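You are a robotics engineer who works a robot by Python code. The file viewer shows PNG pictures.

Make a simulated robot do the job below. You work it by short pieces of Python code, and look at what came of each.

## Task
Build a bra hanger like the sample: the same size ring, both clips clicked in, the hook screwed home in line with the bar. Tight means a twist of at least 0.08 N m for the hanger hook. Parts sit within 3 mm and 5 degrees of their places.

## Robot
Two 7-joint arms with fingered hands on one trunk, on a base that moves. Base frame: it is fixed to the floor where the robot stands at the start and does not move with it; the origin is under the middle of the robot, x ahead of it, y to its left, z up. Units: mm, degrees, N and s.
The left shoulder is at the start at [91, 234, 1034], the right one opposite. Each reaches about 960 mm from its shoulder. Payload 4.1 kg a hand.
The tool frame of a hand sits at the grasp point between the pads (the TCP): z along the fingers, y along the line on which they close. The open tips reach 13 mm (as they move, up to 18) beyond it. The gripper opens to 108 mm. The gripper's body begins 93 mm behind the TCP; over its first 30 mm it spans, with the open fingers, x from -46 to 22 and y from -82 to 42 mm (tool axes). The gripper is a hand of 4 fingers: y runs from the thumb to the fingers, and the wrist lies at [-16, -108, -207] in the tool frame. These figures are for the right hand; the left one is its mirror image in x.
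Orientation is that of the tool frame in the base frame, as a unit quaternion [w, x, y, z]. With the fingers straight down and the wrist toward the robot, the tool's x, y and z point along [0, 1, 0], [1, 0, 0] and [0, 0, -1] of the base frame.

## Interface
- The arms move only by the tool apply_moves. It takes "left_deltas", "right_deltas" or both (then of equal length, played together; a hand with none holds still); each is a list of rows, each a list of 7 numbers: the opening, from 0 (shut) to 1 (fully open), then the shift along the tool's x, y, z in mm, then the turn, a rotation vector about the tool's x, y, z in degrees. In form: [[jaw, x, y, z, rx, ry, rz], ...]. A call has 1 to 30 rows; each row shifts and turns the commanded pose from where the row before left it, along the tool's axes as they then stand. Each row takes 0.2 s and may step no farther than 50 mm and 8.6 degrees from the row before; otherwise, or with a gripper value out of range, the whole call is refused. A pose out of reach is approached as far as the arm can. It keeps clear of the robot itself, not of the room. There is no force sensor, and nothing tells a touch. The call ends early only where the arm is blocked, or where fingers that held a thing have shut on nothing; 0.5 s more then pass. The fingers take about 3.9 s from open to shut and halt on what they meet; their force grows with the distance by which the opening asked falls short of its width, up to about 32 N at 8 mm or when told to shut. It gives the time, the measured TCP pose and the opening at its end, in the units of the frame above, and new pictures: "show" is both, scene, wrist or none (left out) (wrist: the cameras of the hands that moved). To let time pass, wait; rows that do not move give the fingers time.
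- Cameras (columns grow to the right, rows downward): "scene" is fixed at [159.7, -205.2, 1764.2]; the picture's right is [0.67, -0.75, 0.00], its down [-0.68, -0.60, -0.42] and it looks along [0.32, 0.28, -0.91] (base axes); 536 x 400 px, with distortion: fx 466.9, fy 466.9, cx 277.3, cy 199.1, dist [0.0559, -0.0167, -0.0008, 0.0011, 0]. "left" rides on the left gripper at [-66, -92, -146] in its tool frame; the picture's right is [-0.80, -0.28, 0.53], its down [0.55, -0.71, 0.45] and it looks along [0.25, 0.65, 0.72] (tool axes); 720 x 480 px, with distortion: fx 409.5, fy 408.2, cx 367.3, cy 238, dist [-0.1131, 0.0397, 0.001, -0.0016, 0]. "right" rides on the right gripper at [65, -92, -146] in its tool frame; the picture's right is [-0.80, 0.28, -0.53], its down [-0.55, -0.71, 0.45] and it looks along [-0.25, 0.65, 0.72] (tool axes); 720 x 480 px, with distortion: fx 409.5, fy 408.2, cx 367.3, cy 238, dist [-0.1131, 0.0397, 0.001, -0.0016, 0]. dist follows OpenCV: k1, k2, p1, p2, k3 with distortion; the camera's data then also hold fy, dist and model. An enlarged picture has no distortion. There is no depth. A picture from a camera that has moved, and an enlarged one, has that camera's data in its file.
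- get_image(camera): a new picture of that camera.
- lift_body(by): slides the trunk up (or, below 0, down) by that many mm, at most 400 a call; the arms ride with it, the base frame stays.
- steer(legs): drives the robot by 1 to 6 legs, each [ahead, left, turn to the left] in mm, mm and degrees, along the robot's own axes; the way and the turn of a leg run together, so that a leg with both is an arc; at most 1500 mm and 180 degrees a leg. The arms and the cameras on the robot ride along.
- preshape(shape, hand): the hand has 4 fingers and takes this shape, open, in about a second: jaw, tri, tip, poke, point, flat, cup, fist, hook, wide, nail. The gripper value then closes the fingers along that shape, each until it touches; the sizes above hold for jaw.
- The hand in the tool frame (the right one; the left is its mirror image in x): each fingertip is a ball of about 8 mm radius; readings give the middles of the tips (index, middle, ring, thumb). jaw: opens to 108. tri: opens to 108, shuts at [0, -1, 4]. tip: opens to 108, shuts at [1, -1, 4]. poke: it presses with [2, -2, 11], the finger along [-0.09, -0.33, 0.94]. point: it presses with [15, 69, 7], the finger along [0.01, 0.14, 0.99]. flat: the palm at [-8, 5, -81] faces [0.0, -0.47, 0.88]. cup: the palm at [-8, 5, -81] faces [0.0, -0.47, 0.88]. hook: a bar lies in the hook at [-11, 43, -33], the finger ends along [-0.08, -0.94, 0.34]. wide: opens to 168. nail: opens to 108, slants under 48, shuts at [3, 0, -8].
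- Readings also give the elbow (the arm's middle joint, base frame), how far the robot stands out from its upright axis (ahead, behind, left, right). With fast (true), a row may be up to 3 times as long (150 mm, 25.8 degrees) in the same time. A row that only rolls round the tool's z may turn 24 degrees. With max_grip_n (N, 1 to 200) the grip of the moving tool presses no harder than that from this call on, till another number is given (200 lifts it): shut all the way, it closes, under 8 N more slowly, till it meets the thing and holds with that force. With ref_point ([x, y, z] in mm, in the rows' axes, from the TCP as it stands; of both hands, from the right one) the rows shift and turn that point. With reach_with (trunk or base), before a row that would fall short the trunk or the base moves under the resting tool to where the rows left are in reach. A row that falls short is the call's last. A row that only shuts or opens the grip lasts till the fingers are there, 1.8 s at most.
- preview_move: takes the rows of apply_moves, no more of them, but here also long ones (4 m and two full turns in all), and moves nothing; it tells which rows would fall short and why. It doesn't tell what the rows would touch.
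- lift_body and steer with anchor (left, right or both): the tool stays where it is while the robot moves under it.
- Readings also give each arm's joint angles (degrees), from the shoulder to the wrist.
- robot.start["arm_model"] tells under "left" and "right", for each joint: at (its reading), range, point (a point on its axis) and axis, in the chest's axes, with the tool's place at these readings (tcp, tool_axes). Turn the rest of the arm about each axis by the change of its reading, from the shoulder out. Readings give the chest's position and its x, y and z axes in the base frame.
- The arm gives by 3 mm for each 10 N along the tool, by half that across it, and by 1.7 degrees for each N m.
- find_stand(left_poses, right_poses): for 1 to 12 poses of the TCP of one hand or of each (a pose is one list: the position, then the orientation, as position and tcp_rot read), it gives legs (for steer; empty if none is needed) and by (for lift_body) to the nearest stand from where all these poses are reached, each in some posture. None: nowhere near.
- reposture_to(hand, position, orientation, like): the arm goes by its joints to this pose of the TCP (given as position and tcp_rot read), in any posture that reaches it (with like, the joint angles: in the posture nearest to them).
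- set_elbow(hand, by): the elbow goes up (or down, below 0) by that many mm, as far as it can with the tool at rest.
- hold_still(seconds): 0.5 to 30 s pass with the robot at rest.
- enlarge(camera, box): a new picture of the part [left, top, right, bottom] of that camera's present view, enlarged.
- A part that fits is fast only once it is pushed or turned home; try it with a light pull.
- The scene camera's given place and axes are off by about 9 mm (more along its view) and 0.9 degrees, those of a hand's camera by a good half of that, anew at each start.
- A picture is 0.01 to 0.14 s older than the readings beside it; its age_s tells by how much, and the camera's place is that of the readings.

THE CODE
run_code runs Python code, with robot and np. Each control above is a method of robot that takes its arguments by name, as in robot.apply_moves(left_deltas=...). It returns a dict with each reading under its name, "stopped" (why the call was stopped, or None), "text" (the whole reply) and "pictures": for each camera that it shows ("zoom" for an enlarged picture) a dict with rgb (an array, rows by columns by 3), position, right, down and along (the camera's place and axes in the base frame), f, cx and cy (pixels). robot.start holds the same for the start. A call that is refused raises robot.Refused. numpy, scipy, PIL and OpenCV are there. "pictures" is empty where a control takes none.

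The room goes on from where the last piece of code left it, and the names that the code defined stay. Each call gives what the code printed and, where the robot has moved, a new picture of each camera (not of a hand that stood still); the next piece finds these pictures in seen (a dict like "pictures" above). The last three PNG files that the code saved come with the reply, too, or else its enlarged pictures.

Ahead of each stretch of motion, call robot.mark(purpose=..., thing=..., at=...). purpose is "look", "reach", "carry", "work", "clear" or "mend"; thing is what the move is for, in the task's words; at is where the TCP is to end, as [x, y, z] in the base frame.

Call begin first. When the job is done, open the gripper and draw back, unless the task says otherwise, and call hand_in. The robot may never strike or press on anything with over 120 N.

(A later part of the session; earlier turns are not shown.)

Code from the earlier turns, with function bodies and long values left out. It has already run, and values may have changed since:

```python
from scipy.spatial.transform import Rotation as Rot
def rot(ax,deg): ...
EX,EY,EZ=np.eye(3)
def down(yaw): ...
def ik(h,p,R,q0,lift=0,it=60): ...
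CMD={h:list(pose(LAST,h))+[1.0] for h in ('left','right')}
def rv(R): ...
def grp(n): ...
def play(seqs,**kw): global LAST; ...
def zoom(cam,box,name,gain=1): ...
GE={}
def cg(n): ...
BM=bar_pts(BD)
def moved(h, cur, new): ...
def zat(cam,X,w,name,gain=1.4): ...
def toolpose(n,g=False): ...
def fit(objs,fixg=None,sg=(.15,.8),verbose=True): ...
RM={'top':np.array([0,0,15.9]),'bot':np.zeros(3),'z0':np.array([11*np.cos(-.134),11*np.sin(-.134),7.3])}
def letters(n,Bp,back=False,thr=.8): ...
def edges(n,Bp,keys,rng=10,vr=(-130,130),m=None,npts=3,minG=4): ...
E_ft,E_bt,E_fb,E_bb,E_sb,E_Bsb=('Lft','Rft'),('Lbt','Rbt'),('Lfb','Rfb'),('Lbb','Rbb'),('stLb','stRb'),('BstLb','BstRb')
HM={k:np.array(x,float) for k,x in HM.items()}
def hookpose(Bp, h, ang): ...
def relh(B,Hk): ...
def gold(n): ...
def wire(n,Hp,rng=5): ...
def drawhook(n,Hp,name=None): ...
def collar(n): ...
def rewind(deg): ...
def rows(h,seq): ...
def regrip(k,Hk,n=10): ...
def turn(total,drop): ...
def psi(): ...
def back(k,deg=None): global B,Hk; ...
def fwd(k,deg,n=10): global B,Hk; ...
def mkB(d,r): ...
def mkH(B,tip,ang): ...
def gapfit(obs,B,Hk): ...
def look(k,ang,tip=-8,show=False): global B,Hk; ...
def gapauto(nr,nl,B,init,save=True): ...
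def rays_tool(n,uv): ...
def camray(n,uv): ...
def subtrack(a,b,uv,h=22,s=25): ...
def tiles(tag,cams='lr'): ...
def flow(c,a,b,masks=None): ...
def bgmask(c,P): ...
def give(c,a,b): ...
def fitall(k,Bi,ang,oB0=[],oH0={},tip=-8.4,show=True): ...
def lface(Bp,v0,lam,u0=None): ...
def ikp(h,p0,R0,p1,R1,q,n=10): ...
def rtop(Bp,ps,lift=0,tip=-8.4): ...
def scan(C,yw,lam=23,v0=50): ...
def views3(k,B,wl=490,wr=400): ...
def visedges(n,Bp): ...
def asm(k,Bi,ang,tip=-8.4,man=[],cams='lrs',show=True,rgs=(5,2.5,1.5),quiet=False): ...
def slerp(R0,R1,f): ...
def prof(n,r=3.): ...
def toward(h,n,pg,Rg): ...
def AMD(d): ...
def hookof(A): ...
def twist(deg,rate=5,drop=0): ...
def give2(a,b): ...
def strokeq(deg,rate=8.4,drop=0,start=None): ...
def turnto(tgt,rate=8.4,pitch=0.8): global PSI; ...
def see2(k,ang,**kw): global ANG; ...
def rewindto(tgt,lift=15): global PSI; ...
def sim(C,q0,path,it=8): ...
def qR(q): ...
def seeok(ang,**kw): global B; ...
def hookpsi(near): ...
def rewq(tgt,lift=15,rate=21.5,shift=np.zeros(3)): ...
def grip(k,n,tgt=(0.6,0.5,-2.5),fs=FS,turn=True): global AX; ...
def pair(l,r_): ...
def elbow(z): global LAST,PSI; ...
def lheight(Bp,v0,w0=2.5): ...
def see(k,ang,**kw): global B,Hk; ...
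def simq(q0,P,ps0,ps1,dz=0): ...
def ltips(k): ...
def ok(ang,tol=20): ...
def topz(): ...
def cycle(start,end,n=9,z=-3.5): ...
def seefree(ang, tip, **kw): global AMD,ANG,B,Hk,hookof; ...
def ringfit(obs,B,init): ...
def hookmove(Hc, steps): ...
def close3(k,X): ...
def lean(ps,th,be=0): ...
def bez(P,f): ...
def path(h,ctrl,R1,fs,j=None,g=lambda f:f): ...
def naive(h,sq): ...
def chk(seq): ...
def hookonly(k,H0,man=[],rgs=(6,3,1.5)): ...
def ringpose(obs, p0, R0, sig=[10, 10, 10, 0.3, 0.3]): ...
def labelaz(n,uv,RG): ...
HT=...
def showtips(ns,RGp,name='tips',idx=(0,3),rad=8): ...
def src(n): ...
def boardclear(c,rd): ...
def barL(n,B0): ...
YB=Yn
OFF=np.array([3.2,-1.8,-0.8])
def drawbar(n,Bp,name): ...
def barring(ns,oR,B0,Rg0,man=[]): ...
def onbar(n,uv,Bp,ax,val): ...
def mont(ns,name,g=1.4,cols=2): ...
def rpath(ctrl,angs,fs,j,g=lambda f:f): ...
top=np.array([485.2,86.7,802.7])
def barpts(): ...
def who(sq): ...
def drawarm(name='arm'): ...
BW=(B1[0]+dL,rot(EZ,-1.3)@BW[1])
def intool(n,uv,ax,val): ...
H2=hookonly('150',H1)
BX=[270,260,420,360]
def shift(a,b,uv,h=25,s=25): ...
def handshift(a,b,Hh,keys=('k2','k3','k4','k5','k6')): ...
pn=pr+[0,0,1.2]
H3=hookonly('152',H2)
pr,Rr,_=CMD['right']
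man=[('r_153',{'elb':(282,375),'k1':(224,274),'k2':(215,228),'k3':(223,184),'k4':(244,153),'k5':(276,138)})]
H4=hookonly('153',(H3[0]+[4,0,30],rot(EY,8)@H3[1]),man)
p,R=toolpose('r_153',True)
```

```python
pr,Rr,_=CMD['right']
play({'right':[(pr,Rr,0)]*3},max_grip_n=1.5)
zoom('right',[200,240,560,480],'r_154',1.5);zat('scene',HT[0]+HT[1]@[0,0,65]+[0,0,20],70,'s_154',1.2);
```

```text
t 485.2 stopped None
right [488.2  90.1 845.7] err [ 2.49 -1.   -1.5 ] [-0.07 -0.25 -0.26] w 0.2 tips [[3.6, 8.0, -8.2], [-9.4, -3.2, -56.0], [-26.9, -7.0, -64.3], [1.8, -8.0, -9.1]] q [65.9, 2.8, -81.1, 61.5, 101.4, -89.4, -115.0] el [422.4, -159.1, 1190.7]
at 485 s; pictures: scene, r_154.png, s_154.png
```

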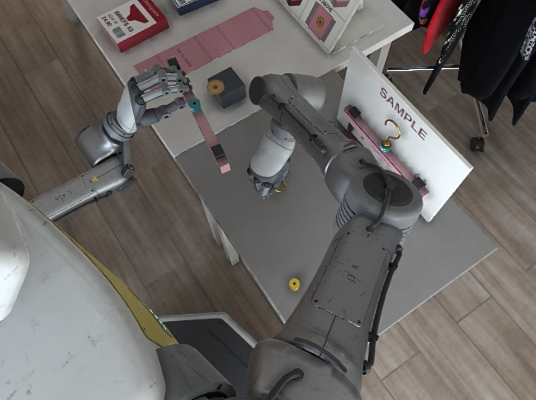

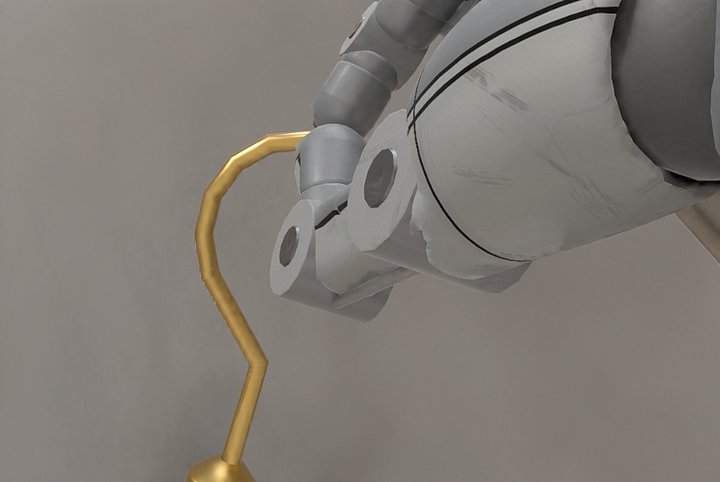

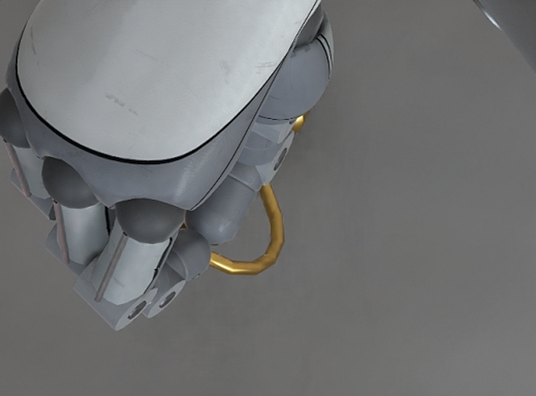

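```python
def hookR(n,H0,man={},pin=None,rgs=(5,2.5,1.5),others=[],show=True):
    GE.pop(grp(n),None);H=H0;m=[(n,man)] if man else []
    if man: (H,)=fit([(HM,None,H,m,[20]*6)],verbose=False)
    for it,rg in enumerate(rgs): (H,)=fit([(HM,None,H,m+[(x,wire(x,H,rg)) for x in [n]+others],[8]*6)],verbose=False)
    p,R=toolpose(n,True);tp_=H[0]+H[1]@[1.1,0,102.9]
    print('tip',H[0],'top',tp_,'axis',H[1][:,2],'open',H[1][:,0]);print('  in tool: top',R.T@(tp_-p),'axis',R.T@H[1][:,2],'open',R.T@H[1][:,0])
    if show:
        for x in [n]+others: drawhook(x,H,'ov_'+x[0])
    return H
def swing(H,deg,d=np.zeros(3)):
    t=H[0]+H[1]@[0,0,102.9];D=rot(H[1][:,0],deg);return t+d+D@(H[0]-t),D@H[1]
H5=hookR('r_154',swing(H4,25),{'elb':(258,366),'k1':(210,277),'k3':(211,196),'k4':(236,163),'k5':(269,145),'cone':(231,461)},show=False)
pr,Rr,_=CMD['right'];t=H5[0]+H5[1]@[0,0,102.9];v=t-H5[0];hd=-np.r_[v[:2],0];hd/=np.linalg.norm(hd);a0=np.arcsin(45/103.);print(hd,np.degrees(a0))
sq=[]
for f in prof(11,2.5):
    a=a0+f*(np.radians(72)-a0);Rn=slerp(Rr,lean(183.5,0,20),f);sq.append((pr+Rr@[2.6,0,-3]-Rn@[2.6,0,-3]+103*(hd*(np.cos(a0)-np.cos(a))*.9+EZ*(np.sin(a)-np.sin(a0))),Rn,0))
print(sq[-1]);chk({'right':sq})
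```

```text
tip [574.91 120.01 801.67] top [488.03  89.67 847.7 ] axis [-0.84 -0.3   0.44] open [-0.15  0.93  0.34]
  in tool: top [ 2.37 -0.38 -1.84] axis [ 0.26  0.86 -0.45] open [-0.93  0.1  -0.34]
[ 0.94  0.34 -0.  ] 25.905822697111297
(array([536.16, 109.65, 900.34]), array([[ 0.06, -0.94, -0.34],
       [-1.  , -0.06, -0.02],
       [ 0.  ,  0.34, -0.94]]), 0)
hands / right-bar / right margin / q6 / left margin / board / table
[[ 103  106  111  116  122  127  137  143  144  145  146]
 [  48   49   51   55   61   68   73   76   80   85   87]
 [  24   22   20   17   14    9  -99  -99  -99  -99  -99]
 [ -91  -93  -95  -98 -101 -106 -113 -114 -115 -115 -115]
 [  42   42   42   42   42   42   42   42   42   42   42]
 [ 101   93   82   72   61   49   41   29   18    8    4]
 [  59   65   71   76   81   86   89   93   95   96   97]]
left [-20.  22.  -9. 102.  -4.  53.  27.] [ -37.  371. 1000.]
right [  67.   -8.  -54.   34.   92. -115. -125.] [ 397.  -45. 1218.]
max step [(np.float64(0.0), np.float64(0.0)), (np.float64(8.5), np.float64(2.1))]
right hand would fall short: row 7, 8, 9, 10, 11 (row 7: the arm is stretched; short by 8.0 mm and 2.0 degrees; no clear posture reaches the last pose from here; it does with the base 100.0 mm ahead and 0.0 to the left and the trunk moved by -150.0; it does with the tool turned by [2.0, -30.0, 0.0] degrees about the base axes; with reach_with the robot looks for a place from which the rows are in reach)
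at 485 s; pictures: scene
```

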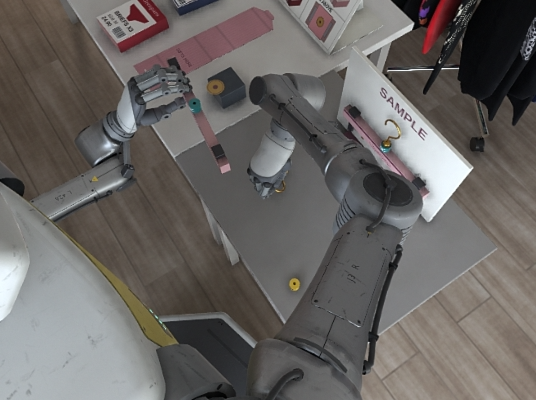

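```python
sq=[]
for f in prof(11,2.5):
    a=a0+f*(np.radians(72)-a0);Rn=slerp(Rr,lean(183.5,0,-20),f);sq.append((pr+Rr@[2.6,0,-3]-Rn@[2.6,0,-3]+103*(hd*(np.cos(a0)-np.cos(a))*.85+EZ*(np.sin(a)-np.sin(a0))),Rn,0))
chk({'right':sq});pv=robot.preview_move(right_deltas=rows('right',sq))['text'];assert 'every row' in pv
play({'right':sq})
zoom('right',[160,240,520,480],'r_155',1.5);zat('scene',sq[-1][0]+[10,0,-40],70,'s_155',1.2);
```

```text
hands / right-bar / right margin / q6 / left margin / board / table
[[103 105 107 110 112 114 116 117 118 118 118]
 [ 46  43  40  37  36  36  36  37  39  41  42]
 [ 26  27  28  29  30  31  31  31  31  32  32]
 [-89 -88 -87 -86 -85 -84 -84 -83 -82 -81 -81]
 [ 42  42  42  42  42  42  42  42  42  42  42]
 [107 111 116 122 127 131 132 133 134 135 135]
 [ 58  63  69  74  79  84  87  91  93  95  95]]
left [-20.  22.  -9. 102.  -4.  53.  27.] [ -37.  371. 1000.]
right [  72.    9.  -84.   80.   89.  -81. -100.] [ 452. -184. 1227.]
max step [(np.float64(0.0), np.float64(0.0)), (np.float64(8.5), np.float64(2.1))]
every row is in reach
t 487.9 stopped None
right [538.4 107.  900.8] err [ 3.05 -1.74  0.46] [ 0.31  0.05 -0.15] w 0.2 tips [[2.9, 7.8, -7.0], [-9.5, -4.6, -54.9], [-26.8, -7.3, -63.3], [2.2, -6.7, -8.8]] q [72.2, 9.0, -84.1, 79.0, 89.4, -80.0, -101.2] el [447.0, -186.7, 1233.1]
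at 488 s; pictures: scene, right, r_155.png, s_155.png
```

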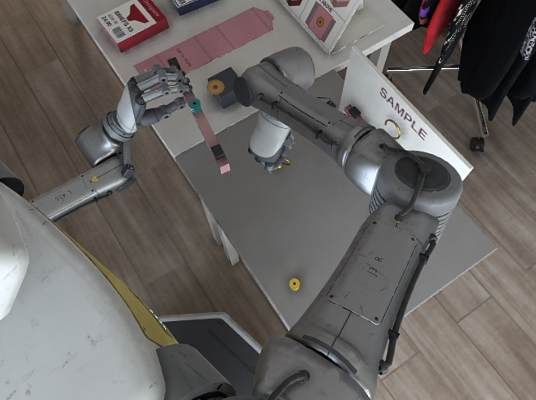

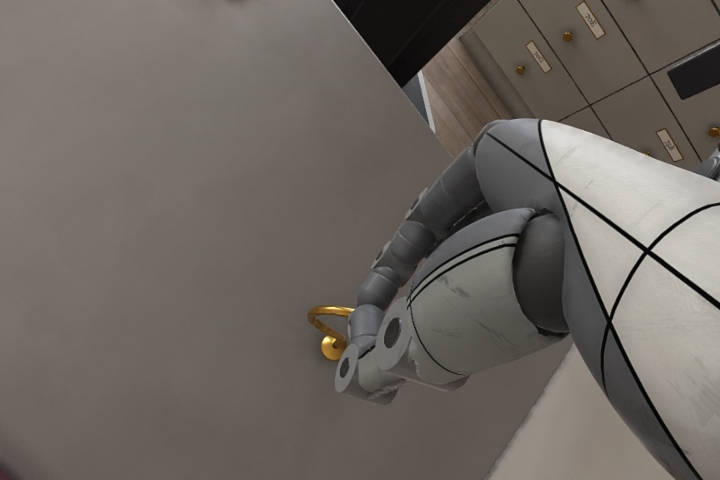

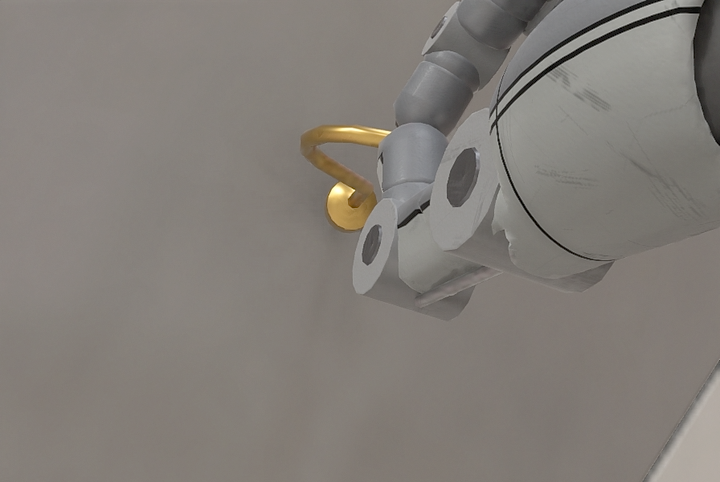

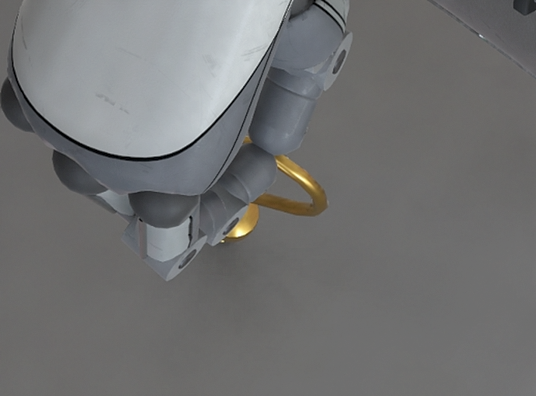

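```python
p,R=toolpose('r_155',True);t=H5[0]+H5[1]@[1.1,0,102.9];d=p+R@[2.4,-.4,-2]-t
H0_=swing(H5,46,d)
man=[('r_155',{'c1':(351,207),'elb':(365,190)}),('s_155',{'c1':(237,215),'k1':(313,209)})]
def pinfit(H0,obs,n,pin=(2.6,-.3,-2.2)):
    # the hook's top is held at the pinch: a far-away pair of virtual views is not needed, just weigh the prior
    p,R=toolpose(n,True);HMt={k:v-[1.1,0,102.9] for k,v in HM.items()}
    (Ht_,)=fit([(HMt,None,(p+R@pin,H0[1]),obs,[1.5,.7,.7,30,30,30])],verbose=False);return Ht_[0]-Ht_[1]@[1.1,0,102.9],Ht_[1]
H6=pinfit(H0_,man,'r_155')
for rg in (3,2): H6=pinfit(H6,man+[(n,wire(n,H6,rg)) for n in ('r_155','s_155')],'r_155')
def rephook(H,n):
    p,R=toolpose(n,True);tp_=H[0]+H[1]@[1.1,0,102.9]
    print('tip',H[0],'top',tp_,'axis',H[1][:,2],'open',H[1][:,0]);print('  in tool: top',R.T@(tp_-p),'axis',R.T@H[1][:,2],'open',R.T@H[1][:,0]);return R.T@(H[0]-p),R.T@H[1]
YH=rephook(H6,'r_155');drawhook('r_155',H6,'ov_r');drawhook('s_155',H6,'ov_s')
```

```text
tip [551.26 130.97 802.5 ] top [538.26 103.88 900.92] axis [-0.12 -0.27  0.95] open [-0.27  0.93  0.23]
  in tool: top [ 2.39 -0.24 -2.17] axis [ 0.27 -0.19 -0.94] open [-0.95  0.12 -0.29]
at 488 s; pictures: ov_r.png, ov_s.png
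```

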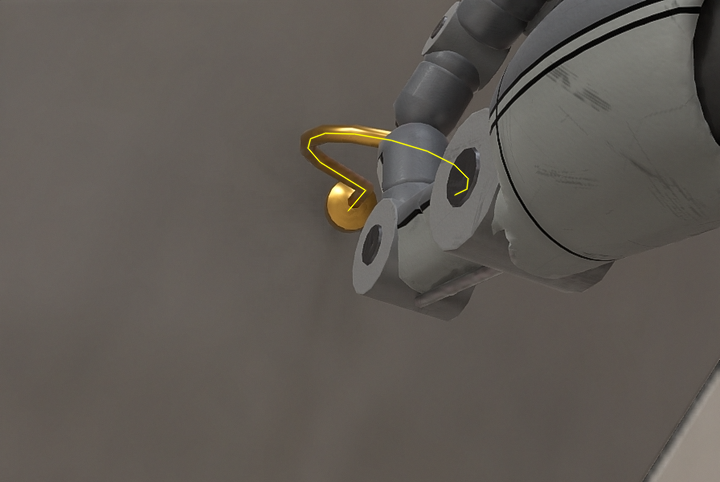

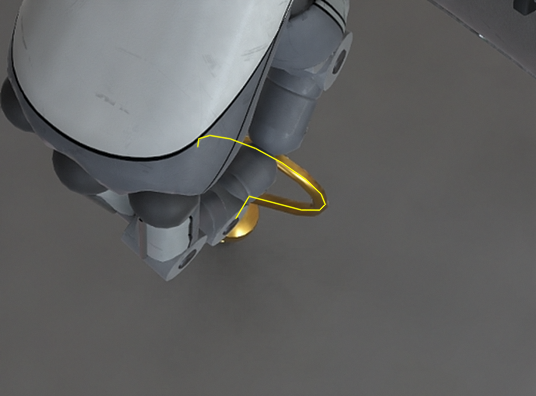

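```python
pr,Rr,_=CMD['right'];pin=np.array([2.5,-.3,-2.2])
D=Rot.from_rotvec(np.cross(H6[1][:,2],EZ)).as_matrix()
sq=[(pr,Rr,0)]+[(pr+Rr@pin-slerp(Rr,D@Rr,g)@pin+[4*g,4*g,z],slerp(Rr,D@Rr,g),0) for z,g in ((5,.05),(12,.25),(19,.55),(25,.85),(28,1))]
chk({'right':sq});play({'right':sq},max_grip_n=5)
zoom('right',[240,260,480,420],'r_156',1.5);zat('scene',sq[-1][0]+[0,0,-40],60,'s_156',1.2)
p,R=toolpose('r_156',True);H7=(p+R@YH[0],R@YH[1]);drawhook('r_156',H7,'ov_r');drawhook('s_156',H7,'ov_s')
```

```text
hands / right-bar / right margin / q6 / left margin / board / table
[[118 118 110  97  84  79]
 [ 42  42  43  47  48  48]
 [ 32  31  29  25  20  18]
 [-81 -82 -85 -90 -95 -97]
 [ 42  42  42  42  42  42]
 [135 136 135 134 133 132]
 [ 95 100 108 117 124 128]]
left [-20.  22.  -9. 102.  -4.  53.  27.] [ -37.  371. 1000.]
right [  79.   -4.  -84.   56.   99.  -97. -106.] [ 434.  -92. 1249.]
max step [(np.float64(0.0), np.float64(0.0)), (np.float64(7.0), np.float64(5.2))]
every row is in reach
t 489.7 stopped None
right [541.2 108.6 926.7] err [ 2.16 -3.46 -1.02] [-0.01 -0.25 -0.21] w 0.2 tips [[4.3, 7.0, -7.8], [-9.3, -4.0, -57.0], [-27.2, -7.6, -64.8], [2.2, -6.7, -8.8]] q [77.9, -4.2, -84.1, 55.9, 98.0, -97.2, -106.4] el [428.4, -94.2, 1248.8]
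at 490 s; pictures: scene, right, s_156.png, ov_r.png, ov_s.png
```

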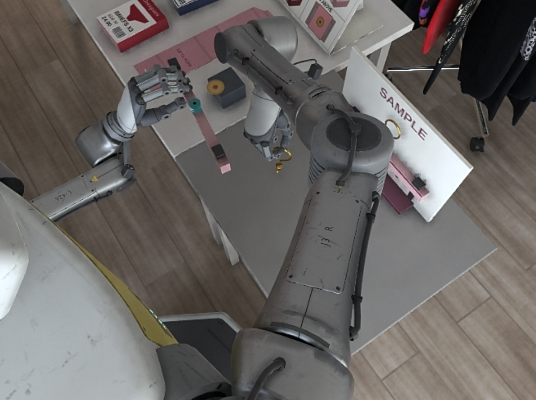

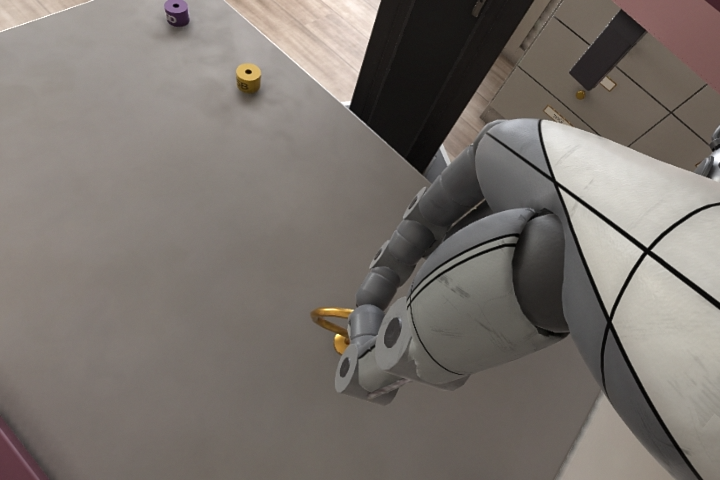

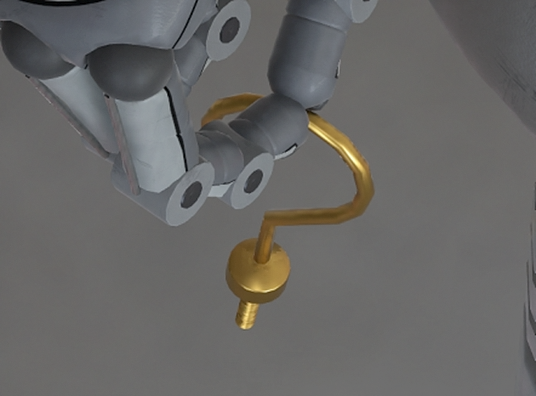

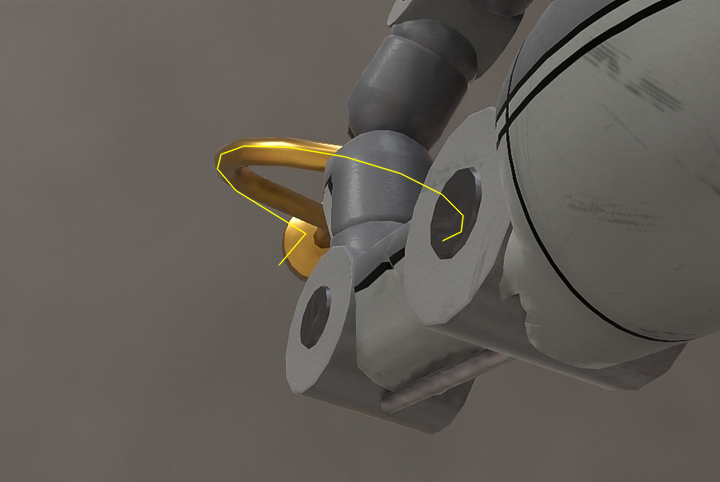

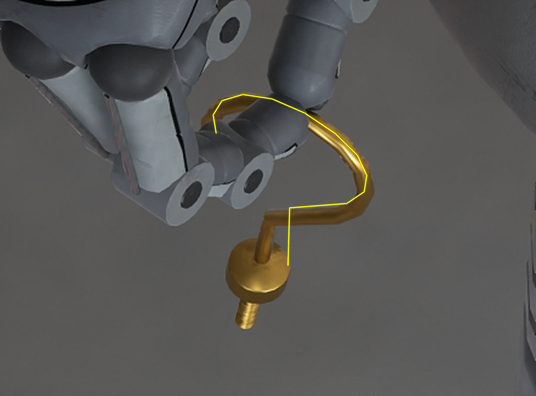

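```python
man=[('r_156',{'c1':(318,251)}),('s_156',{'tip':(244,326),'elb':(268,219),'cone':(261,260)})]
H7=pinfit(H7,man,'r_156')
for rg in (3,2): H7=pinfit(H7,man+[(n,wire(n,H7,rg)) for n in ('r_156','s_156')],'r_156')
YH=rephook(H7,'r_156');drawhook('r_156',H7,'ov_r');drawhook('s_156',H7,'ov_s')
Hg=hookpose(BW,16+22,0);print(Hg)
pg,Rg_=moved('right',H7,Hg);print(pg,Rg_)
pr,Rr,_=CMD['right']
sq=path('right',[pr+[0,0,150],pg+[70,-80,25],pg+[15,-15,18],pg],Rg_,prof(24,5),g=lambda f:min(1,f/.8))
chk({'right':sq})
bp=barpts();print([round(float(np.linalg.norm((p_+R_@(YH[0]+YH[1]@[0,0,z])+OFF)-bp,axis=1).min())) for p_,R_,_ in sq for z in (0,)])
q=naive('right',sq)[-1][0]
for dz in (0,-42): print(ik('right',pg+[0,0,dz],Rg_,q,330,it=6))
```

```text
tip [532.13 114.53 828.36] top [540.97 107.21 930.62] axis [ 0.09 -0.08  0.99] open [-0.27  0.96  0.1 ]
  in tool: top [ 3.38 -1.03 -1.84] axis [ 0.35 -0.27 -0.9 ] open [-0.91  0.12 -0.39]
(array([ 444.94,  240.21, 1091.72]), array([[ 0.38, -0.92,  0.  ],
       [ 0.92,  0.38,  0.  ],
       [ 0.  ,  0.  ,  1.  ]]))
[ 446.93  245.84 1191.17] [[-0.54 -0.84  0.05]
 [-0.77  0.47 -0.44]
 [ 0.34 -0.27 -0.9 ]]
hands / right-bar / right margin / q6 / left margin / board / table
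[[  84   95  100   98   98  100  100   97   97   99  102  103  105  107  108  108  108  106  102   99   95   93   91   90]
 [  47   45   44   48   47   47   54   64   75   87   99  106  113  119  123  126  128  129  128  127  125  124  123  122]
 [  17   16   16   15   13   12   11   11   10   10    9    9   10   10   10   11   12   13   13   13   14   14   14   14]
 [ -98  -99  -99 -100 -102 -103 -104 -104 -105 -105 -106 -106 -105 -105 -105 -104 -103 -102 -102 -102 -101 -101 -101 -101]
 [  42   42   42   42   42   42   42   42   42   42   42   42   42   42   42   42   42   42   42   42   42   42   42   42]
 [ 134  140  150  165  174  180  188  199  211  225  238  252  265  277  289  299  309  318  325  330  334  336  337  338]
 [ 134  146  163  186  214  240  265  287  308  327  343  357  368  378  385  389  392  393  393  391  389  387  386  385]]
left [-20.  22.  -9. 102.  -4.  53.  27.] [ -37.  371. 1000.]
right [ 104.   -8.  -65.   56.  120. -101.  -53.] [ 416.  -24. 1401.]
max step [(np.float64(0.0), np.float64(0.0)), (np.float64(28.3), np.float64(2.4))]
right hand would fall short: row 20 (row 20: the arm would meet the robot's body; short by 9.0 mm and 0.0 degrees; no clear posture reaches the last pose from here; it does with the base 100.0 mm ahead and 0.0 to the left; it does with the tool turned by [15.0, 3.0, -1.0] degrees about the base axes; with reach_with the robot looks for a place from which the rows are in reach)
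[211, 202, 189, 172, 154, 139, 128, 120, 111, 100, 92, 86, 81, 77, 69, 63, 56, 51, 45, 40, 36, 34, 32, 31]
(array([ 103.62,   -8.17,  -65.41,   55.99,  119.81, -100.79,  -52.65]), np.float64(2.842170943040401e-16), np.float64(14.213443936326755), array([ 416.49,  -23.87, 1400.88]))
(array([100.13,  -9.27, -68.24,  56.55, 117.59, -98.06, -53.77]), np.float64(5.805531782497323e-14), np.float64(13.730193186022392), array([ 418.05,  -24.08, 1376.75]))
at 490 s; pictures: scene, ov_r.png, ov_s.png
```

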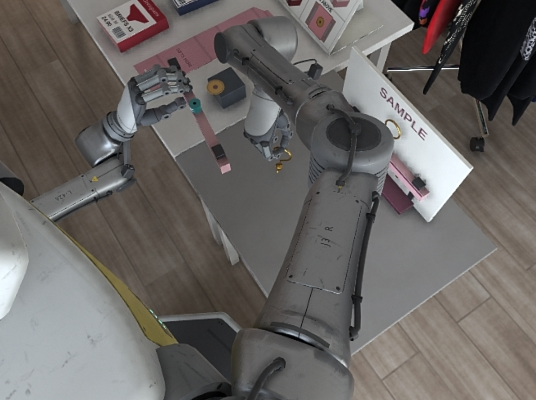

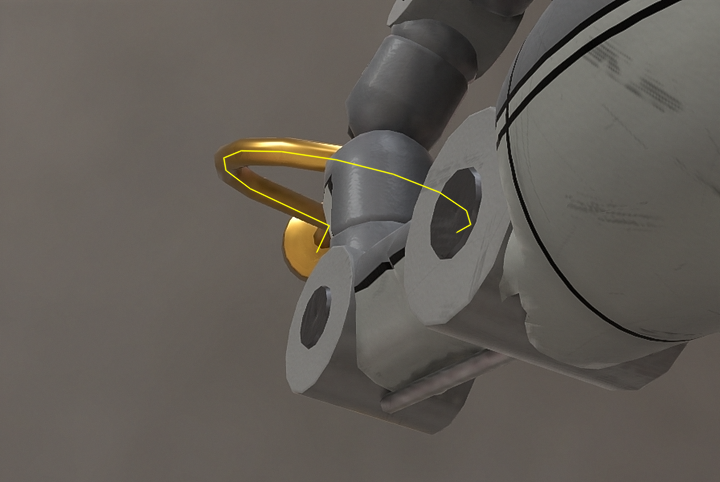

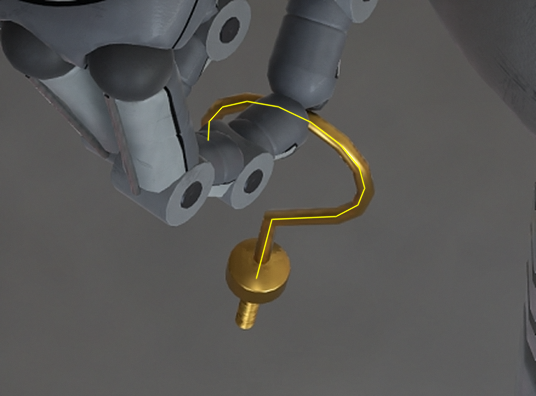

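```python
pl,Rl,_=CMD['left'];pr,Rr,_=CMD['right']
def carryplan(pos,yw,h=16+20):
    Bn=(np.array(pos,float),rot(EZ,yw)@BW[1]);Hg=hookpose(Bn,h,0);pg,Rg_=moved('right',H7,Hg);pL_,RL_=moved('left',BW,Bn)
    sr=path('right',[pr+[0,-10,160],pg+[60,-80,25],pg+[15,-15,15],pg],Rg_,prof(24,5),g=lambda f:min(1,f/.7))
    sl=path('left',[pL_],RL_,np.r_[np.zeros(8),prof(16,5)]);return {'left':sl,'right':sr},Bn
for pos,yw in (([478,220,1040],0),([478,220,1040],-10),([480,200,1040],0),([480,200,1040],-10),([480,180,1040],0)):
    s_,Bn=carryplan(pos,yw);p_,R_,_=s_['right'][-1];ext=[(p_+np.array([-5,10,0])*i,R_,0) for i in range(1,7)]
    print(pos,yw,robot.preview_move(right_deltas=rows('right',s_['right']+ext))['text'][:130],naive('right',s_['right'])[-1][0].round())
```

```text
[478, 220, 1040] 0 right hand would fall short: row 25, 26, 27, 28, 29, 30 (row 25: the arm would meet the robot's body; short by 11.0 mm and 0.0 deg [ 103.   -7.  -66.   53.  119. -103.  -57.]
[478, 220, 1040] -10 right hand would fall short: row 26, 27, 28, 29, 30 (row 26: the arm would meet the robot's body; short by 10.0 mm and 0.0 degrees [102.  -4. -66.  56. 120. -98. -48.]
[480, 200, 1040] 0 right hand would fall short: row 27, 28, 29, 30 (row 27: the arm would meet the robot's body; short by 11.0 mm and 0.0 degrees; no [ 101.   -3.  -67.   59.  120. -102.  -55.]
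[480, 200, 1040] -10 right hand would fall short: row 29, 30 (row 29: the arm would meet the robot's body; short by 11.0 mm and 0.0 degrees; no clear p [100.  -0. -67.  62. 120. -97. -46.]
[480, 180, 1040] 0 right hand would fall short: row 30 (row 30: the arm would meet the robot's body; short by 11.0 mm and 0.0 degrees; no clear postu [ 100.    1.  -67.   65.  120. -101.  -53.]
at 490 s; pictures: scene
```

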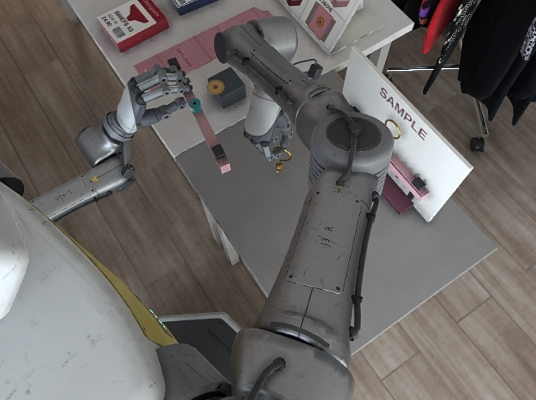

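```python
s_,Bn=carryplan([480,190,1040],-5);chk(s_)
out=[]
for (p_,R_,_),(pL_,RL_,_) in zip(s_['right'],s_['left']):
    bp=pL_+RL_@YB[0]+np.array([[0,v_,0] for v_ in range(-135,136,10)]+[[20,0,0]])@(RL_@YB[1]).T
    hk=np.array([p_+OFF+R_@(YH[0]+YH[1]@x) for x in HM.values()]);out.append(round(np.linalg.norm(hk[:,None]-bp[None],axis=2).min()))
print(out)
q0=naive('right',s_['right'])[-1][0]
for P_ in (np.array([478,220,1148.]),np.array([480,190,1148.])):
    q=q0.copy();q,e,mg,el=ik('right',P_,down(160),q,330,it=7)
    for rep_ in range(3):
        for ps in list(np.arange(160,-28,-4.))+list(np.arange(-28,161,4.)):
            q,e,mg,el=ik('right',P_,down(ps),q,330,it=3)
            if ps in(-28,60,160): print(ps,q.round(),el.round()) if rep_!=1 else 0
```

```text
hands / right-bar / right margin / q6 / left margin / board / table
[[  85   97  104  104  107  114  118  119  120  122  124  125  124  121  119  115  112  108  104   99   94   91   89   88]
 [  47   45   46   52   53   57   68   80   90   99  109  116  121  126  128  128  128  127  126  124  122  121  120  120]
 [  17   16   16   15   14   13   12   11   11   11   11   11   11   12   13   14   14   14   15   15   15   16   16   16]
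 [ -98  -99  -99 -100 -101 -102 -103 -104 -104 -104 -104 -104 -104 -103 -102 -101 -101 -101 -100 -100 -100  -99  -99  -99]
 [  42   42   42   42   42   42   42   42   42   42   42   43   43   43   43   44   44   44   44   44   44   44   44   44]
 [ 134  140  150  164  169  172  177  185  195  205  215  226  236  246  255  263  270  276  282  286  289  291  291  292]
 [ 134  147  165  189  217  243  268  290  310  328  343  356  367  375  381  386  388  389  389  388  386  384  383  382]]
left [-14.  21. -14.  99.  -5.  51.  28.] [  9. 366. 988.]
right [100.   0. -67.  63. 120. -99. -50.] [ 446.  -78. 1398.]
max step [(np.float64(5.4), np.float64(0.4)), (np.float64(28.6), np.float64(3.1))]
every row is in reach
[170, 163, 153, 143, 135, 130, 129, 131, 129, 123, 117, 111, 105, 99, 92, 84, 73, 62, 51, 42, 35, 31, 29, 28]
160.0 [ 89.   4. -61.  72. 118. -90. -74.] [ 463. -122. 1340.]
60.0 [ 88.  19. -79. 114.  54. -64.  60.] [ 480. -222. 1350.]
-28.0 [  94.   -2.  -76.   99.   65. -115.  141.] [ 447.  -79. 1346.]
60.0 [ 91.  21. -82. 114.  55. -60.  63.] [ 480. -222. 1376.]
160.0 [ 92.   5. -65.  72. 122. -87. -75.] [ 464. -123. 1357.]
160.0 [ 93.   5. -67.  71. 123. -86. -76.] [ 464. -122. 1364.]
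60.0 [100.  22. -91. 115.  56. -51.  70.] [ 474. -215. 1429.]
-28.0 [ 104.    1.  -84.   99.   75. -106.  145.] [ 443.  -75. 1416.]
60.0 [ 99.  22. -90. 115.  56. -51.  69.] [ 475. -215. 1428.]
160.0 [ 94.   6. -68.  71. 125. -85. -77.] [ 463. -122. 1371.]
160.0 [ 87.   9. -62.  78. 118. -90. -72.] [ 471. -154. 1338.]
60.0 [ 85.  23. -77. 118.  54. -65.  59.] [ 479. -252. 1342.]
-28.0 [  93.    3.  -77.  105.   66. -115.  143.] [ 458. -107. 1352.]
60.0 [ 91.  25. -83. 119.  55. -59.  64.] [ 479. -251. 1382.]
160.0 [ 91.  10. -67.  78. 123. -86. -75.] [ 472. -155. 1361.]
160.0 [ 92.  10. -68.  77. 125. -85. -76.] [ 472. -154. 1369.]
60.0 [ 99.  26. -92. 119.  55. -50.  70.] [ 474. -244. 1434.]
-28.0 [ 103.    5.  -84.  105.   75. -105.  147.] [ 453. -102. 1421.]
60.0 [ 99.  26. -91. 119.  55. -50.  70.] [ 474. -244. 1432.]
160.0 [ 94.  11. -70.  77. 127. -84. -77.] [ 471. -154. 1377.]
at 490 s; pictures: scene
```

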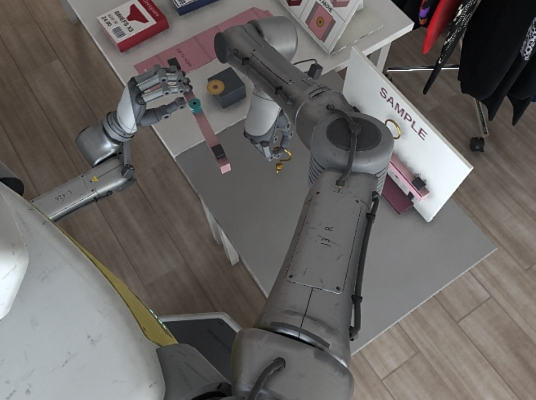

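```python
robot.mark(purpose='carry',thing='hanger hook',at=[float(x) for x in s_['right'][-1][0]+OFF])
play(s_);BW=Bn
def pics(k):
    zat('right',BW[0]+BW[1]@[50,0,0],300,'r_%s'%k,1.4);zoom('left',[200,0,720,347],'l_%s'%k,1.5);zat('scene',BW[0]+BW[1]@[60,0,0],90,'s_%s'%k,1.2)
pics(157)
```

```text
t 495.7 stopped None
left [ 501.3  239.6 1039.7] err [-1.81  1.28  0.61] [-0.3  -0.18 -0.03] w 22.9 tips [[-8.4, 17.7, 1.3], [9.5, 18.5, 2.5], [28.0, 19.0, 0.0], [0.6, -17.3, 2.2]] q [-13.4, 20.0, -13.6, 97.6, -6.1, 52.2, 28.1] el [6.2, 361.1, 989.3]
right [ 483.9  192.4 1186.6] err [ 1.43 -3.03 -1.75] [-0.1  -0.07 -0.28] w 0.2 tips [[4.3, 7.0, -7.8], [-8.9, -4.6, -57.6], [-27.2, -7.6, -64.8], [2.6, -7.6, -7.7]] q [102.2, 2.0, -72.2, 64.5, 124.6, -95.5, -51.6] el [443.9, -82.8, 1421.7]
at 496 s; pictures: scene, right, left, r_157.png, l_157.png, s_157.png
```

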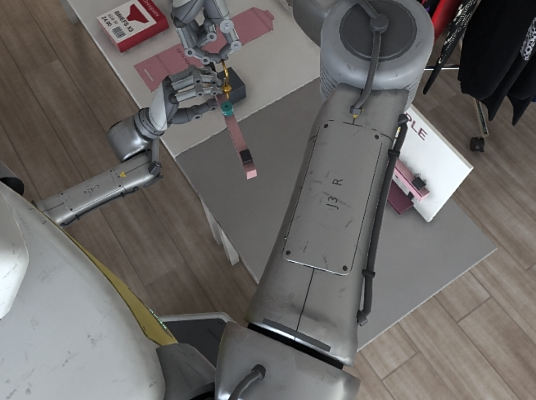

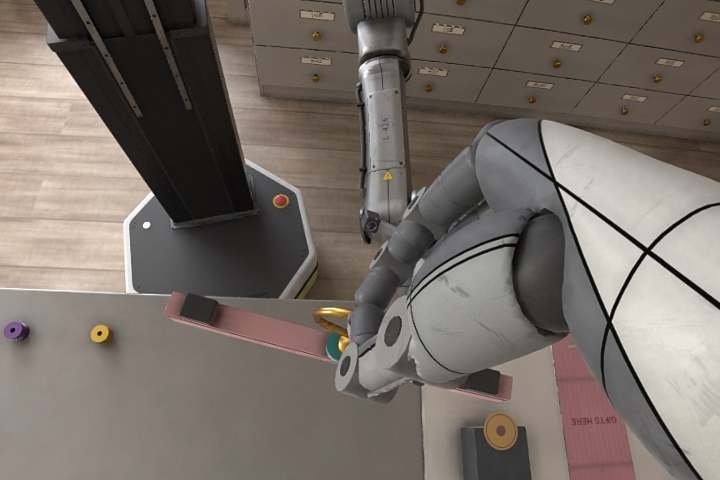

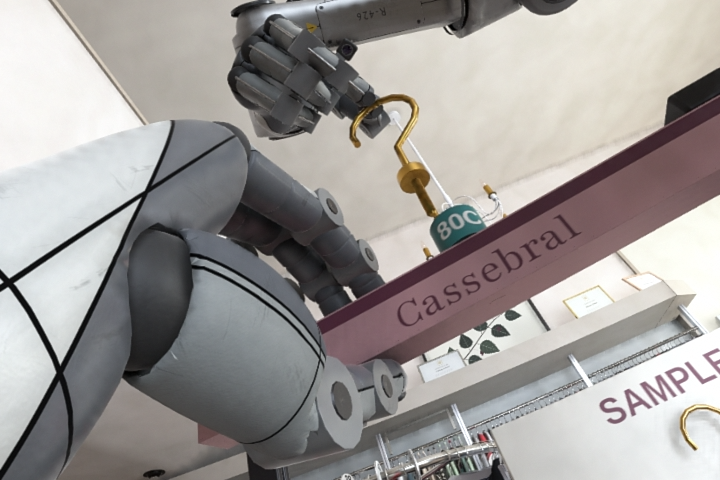

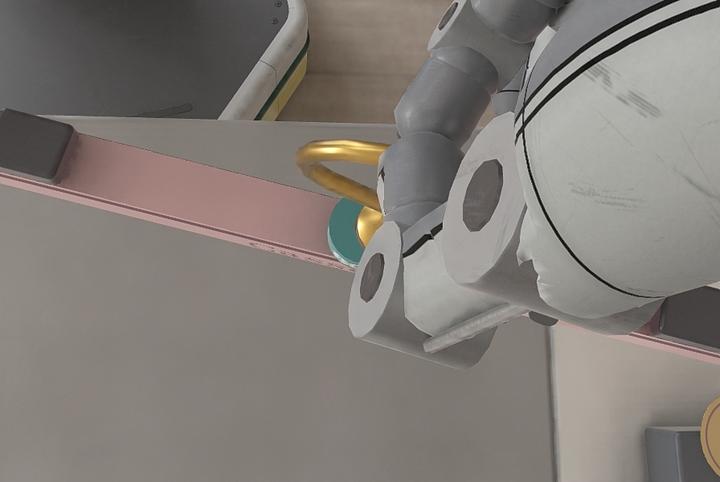

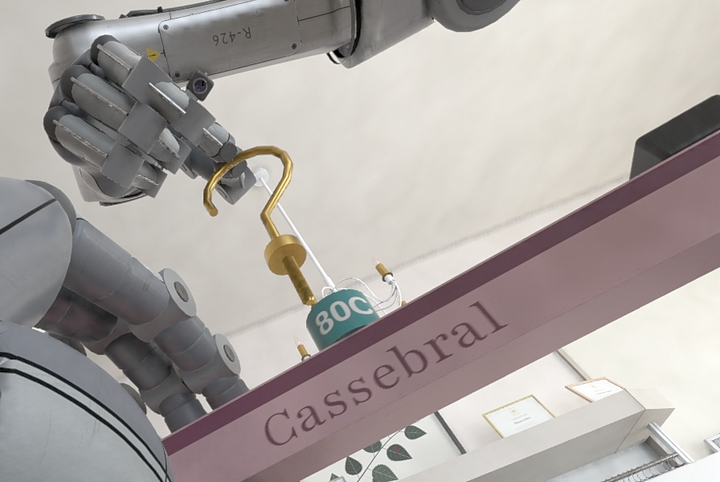

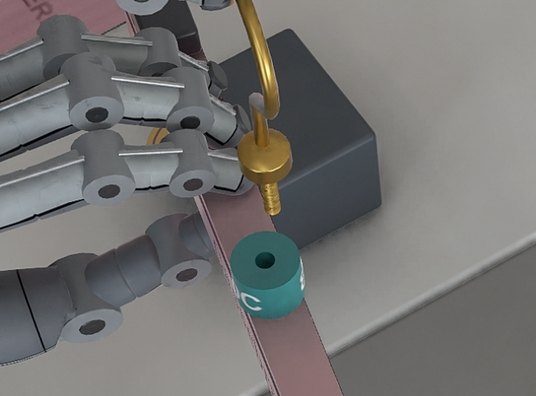

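```python
zoom('left',[270,80,540,260],'l_157b',1.5);zat('scene',BW[0]+BW[1]@[88,0,0],120,'s_157b',1.2);zoom('right',[280,290,400,370],'r_157b',1.5);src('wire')
```

```text
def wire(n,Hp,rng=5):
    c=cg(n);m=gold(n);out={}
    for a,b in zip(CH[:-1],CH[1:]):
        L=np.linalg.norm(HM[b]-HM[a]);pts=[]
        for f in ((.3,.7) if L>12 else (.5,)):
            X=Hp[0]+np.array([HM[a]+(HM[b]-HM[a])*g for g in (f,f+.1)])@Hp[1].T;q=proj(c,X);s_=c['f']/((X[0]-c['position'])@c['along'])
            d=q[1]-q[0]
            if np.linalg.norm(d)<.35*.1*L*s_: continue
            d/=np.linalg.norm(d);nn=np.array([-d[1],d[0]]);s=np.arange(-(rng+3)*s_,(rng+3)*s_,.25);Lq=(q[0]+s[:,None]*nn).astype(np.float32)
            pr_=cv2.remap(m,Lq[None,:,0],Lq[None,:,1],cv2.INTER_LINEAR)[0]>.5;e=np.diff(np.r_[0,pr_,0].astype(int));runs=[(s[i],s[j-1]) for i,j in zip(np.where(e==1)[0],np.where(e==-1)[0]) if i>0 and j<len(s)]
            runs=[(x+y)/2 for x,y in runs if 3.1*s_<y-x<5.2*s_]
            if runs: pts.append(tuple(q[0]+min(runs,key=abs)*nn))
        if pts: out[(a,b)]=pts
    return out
at 496 s; pictures: l_157b.png, s_157b.png, r_157b.png
```

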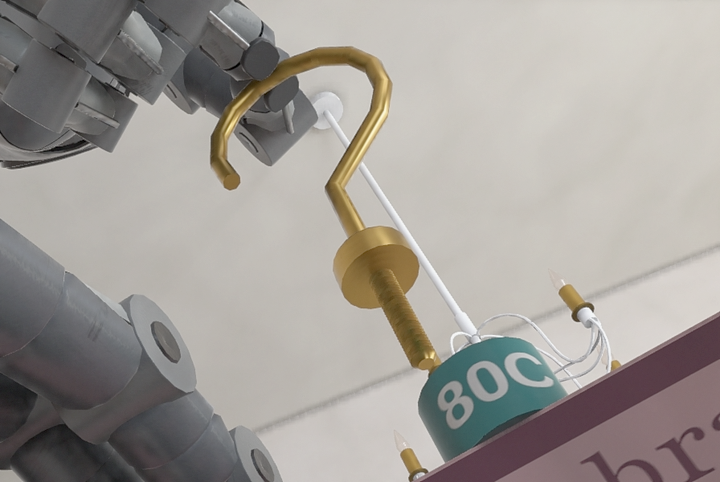

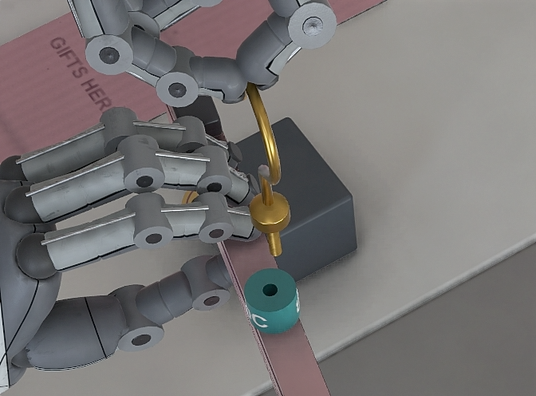

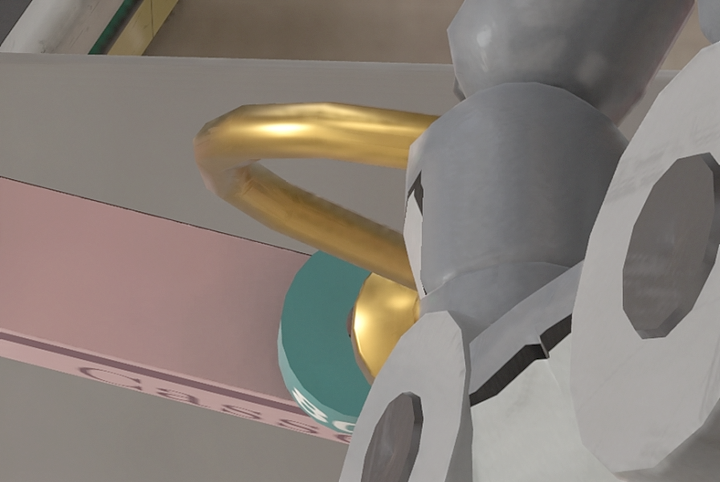

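```python
def fit3(k,B0,H0,oH,oR,oB=[],wires=None,rg0=None,verbose=True):
    B1,H=B0,H0;Rg=rg0 or (B0[0]+B0[1]@[12.9,0,0],B0[1][:,[1,2,0]])
    for c in 'lr': GE.pop(grp('%s_%s'%(c,k)),None)
    for it,rg in enumerate((0,4,2,1.5)):
        ob=[]
        for n in ('l_%s'%k,'r_%s'%k):
            ks,o=visedges(n,B1);d=dict(letters(n,B1,o[2]<0)) if n[0]=='l' else {}
            if it>0 and n[0]=='l': d.update(edges(n,B1,ks,vr=(-95,25)))
            ob.append((n,d))
        w=[(n,wire(n,H,rg)) for n in wires] if it else []
        Rg=(Rg[0],B1[1][:,[1,2,0]])
        B1,H,Rg=fit([(BM,None,B1,ob+oB,[3,3,3,2,1,1]),(HM,None,H,oH+w,[20]*6),(RM,None,Rg,oR,[5,5,5,.7,.7,.1])],verbose=verbose and it==3)
    print('bar vs BW',BW[1].T@(B1[0]-BW[0]),rv(BW[1].T@B1[1]));print('ring bottom (up,left,front)',B1[1].T@(Rg[0]-B1[0])-[12.9,0,0]);relh(B1,H);print('tip vs ring top',B1[1].T@(H[0]-Rg[0]-15.9*Rg[1][:,2]))
    return B1,H,Rg
oH=[('l_157b',{'tip':(428,363),'c0':(379,277),'elb':(333,188),'end':(231,181)}),('s_157',{'tip':(273,211),'cone':(263,146)}),('r_157b',{('circ',30.5,8):[(372,274),(357,298),(354,335),(374,376)]})]
oR=[('l_157b',{('circ',15.9,11):[(419,405),(428,378),(458,351),(495,337),(527,341)]}),('s_157',{'top':(265,260),('circ',15.9,11):[(230,262),(265,231),(299,260),(268,289)]}),('r_157b',{('circ',15.9,11):[(320,250),(290,286),(281,330),(295,378),(322,405),(358,418)]})]
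oB=[('r_157b',{E_ft:[(0,177),(150,215),(310,255)],E_bb:[(0,356),(170,399),(348,444)]}),('s_157',{E_bt:[(308,306),(343,393)]}),('r_157',{E_bb:[(0,183),(640,345),(718,365)]})]
B1,H8,Rg=fit3(157,BW,hookpose(BW,36,0),oH,oR,oB,['l_157b','s_157b','r_157b'])
YH=rephook(H8,'r_157')
for n in ('l_157b','s_157b','r_157b'): drawhook(n,H8,'ov_'+n[0])
```

```text
resid l_157b elb [0.46 0.13]
  resid s_157 cone [-0.31 -1.1 ]
  resid l_157b ('k1', 'k2') [-0.46]
  resid s_157b ('cone', 'elb') [0.55]
  groups {'l[346.3 263.  945.5]': array([-0.1 ,  0.08,  0.04, -2.2 , -0.1 , -1.79]), 'r[ 515.1  160.9 1365.8]': array([-0.45, -0.07, -0.04,  0.44, -1.08, -0.11])}
bar vs BW [-1.88  1.52  3.85] [-0.46  0.36 -0.63]
ring bottom (up,left,front) [0.16 0.16 0.24]
hook tip (up,left,front) [31.95  6.05 -5.3 ] lean left,front [-1.78  0.86] open side angle 1.3
tip vs ring top [15.89  5.84 -5.61]
tip [ 484.82  195.43 1082.99] top [ 482.5   193.02 1185.84] axis [-0.03 -0.03  1.  ] open [0.45 0.89 0.04]
  in tool: top [1.56 1.29 0.88] axis [ 0.38 -0.28 -0.88] open [-0.9   0.12 -0.43]
at 496 s; pictures: ov_l.png, ov_s.png, ov_r.png
```

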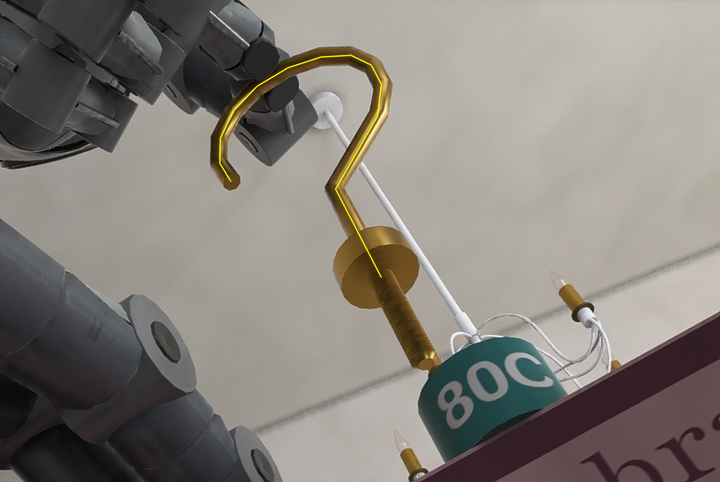

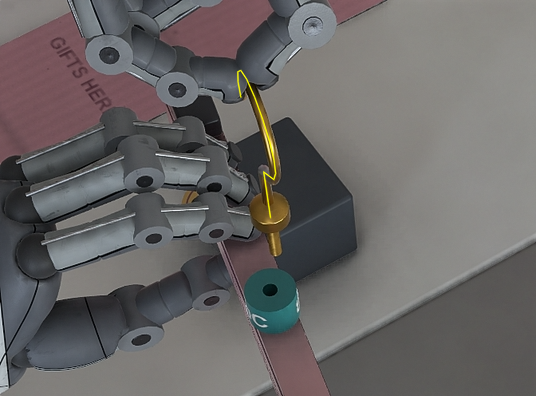

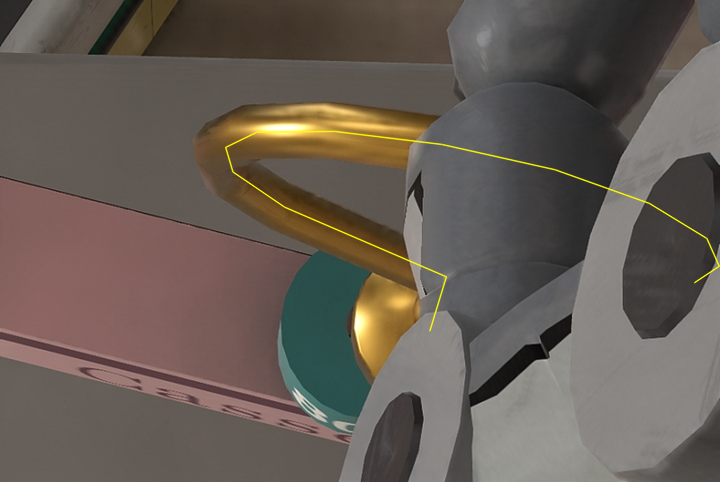

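```python
BW=(B1[0],rot(EZ,-.4)@BW[1])
Hg=hookpose(B1,16+3.5,0);pg,Rg_=moved('right',H8,Hg)
p,R=toolpose('r_157',True);D=Hg[1]@H8[1].T;pg,Rg_=toward('right','r_157',Hg[0]+D@(p-H8[0]),D@R)
robot.mark(purpose='carry',thing='hanger hook',at=[float(x) for x in pg+OFF])
pr=CMD['right'][0];play({'right':path('right',[pg+[0,0,7],pg],Rg_,prof(5,2))})
def pics(k):
    zoom('left',[200,0,720,347],'l_%s'%k,1.5);zoom('right',[150,220,540,480],'r_%s'%k,1.4);zat('scene',BW[0]+BW[1]@[78,0,0],120,'s_%sb'%k,1.2)
    zoom('left',[280,90,550,270],'l_%sb'%k,1.5);zat('scene',BW[0]+BW[1]@[45,0,0],70,'s_%s'%k,1.2);zoom('right',[280,290,400,370],'r_%sb'%k,1.5)
pics(158)
```

```text
t 497.2 stopped None
right [ 478.4  192.4 1174.3] err [ 0.54 -2.38 -1.56] [-0.01 -0.08 -0.01] w 0.2 tips [[4.3, 7.0, -7.8], [-8.9, -4.6, -57.6], [-27.2, -7.6, -64.8], [2.6, -7.6, -7.7]] q [100.9, 1.1, -72.5, 63.7, 124.8, -95.8, -50.6] el [444.1, -83.1, 1409.5]
at 497 s; pictures: scene, right, l_158b.png, s_158.png, r_158b.png
```

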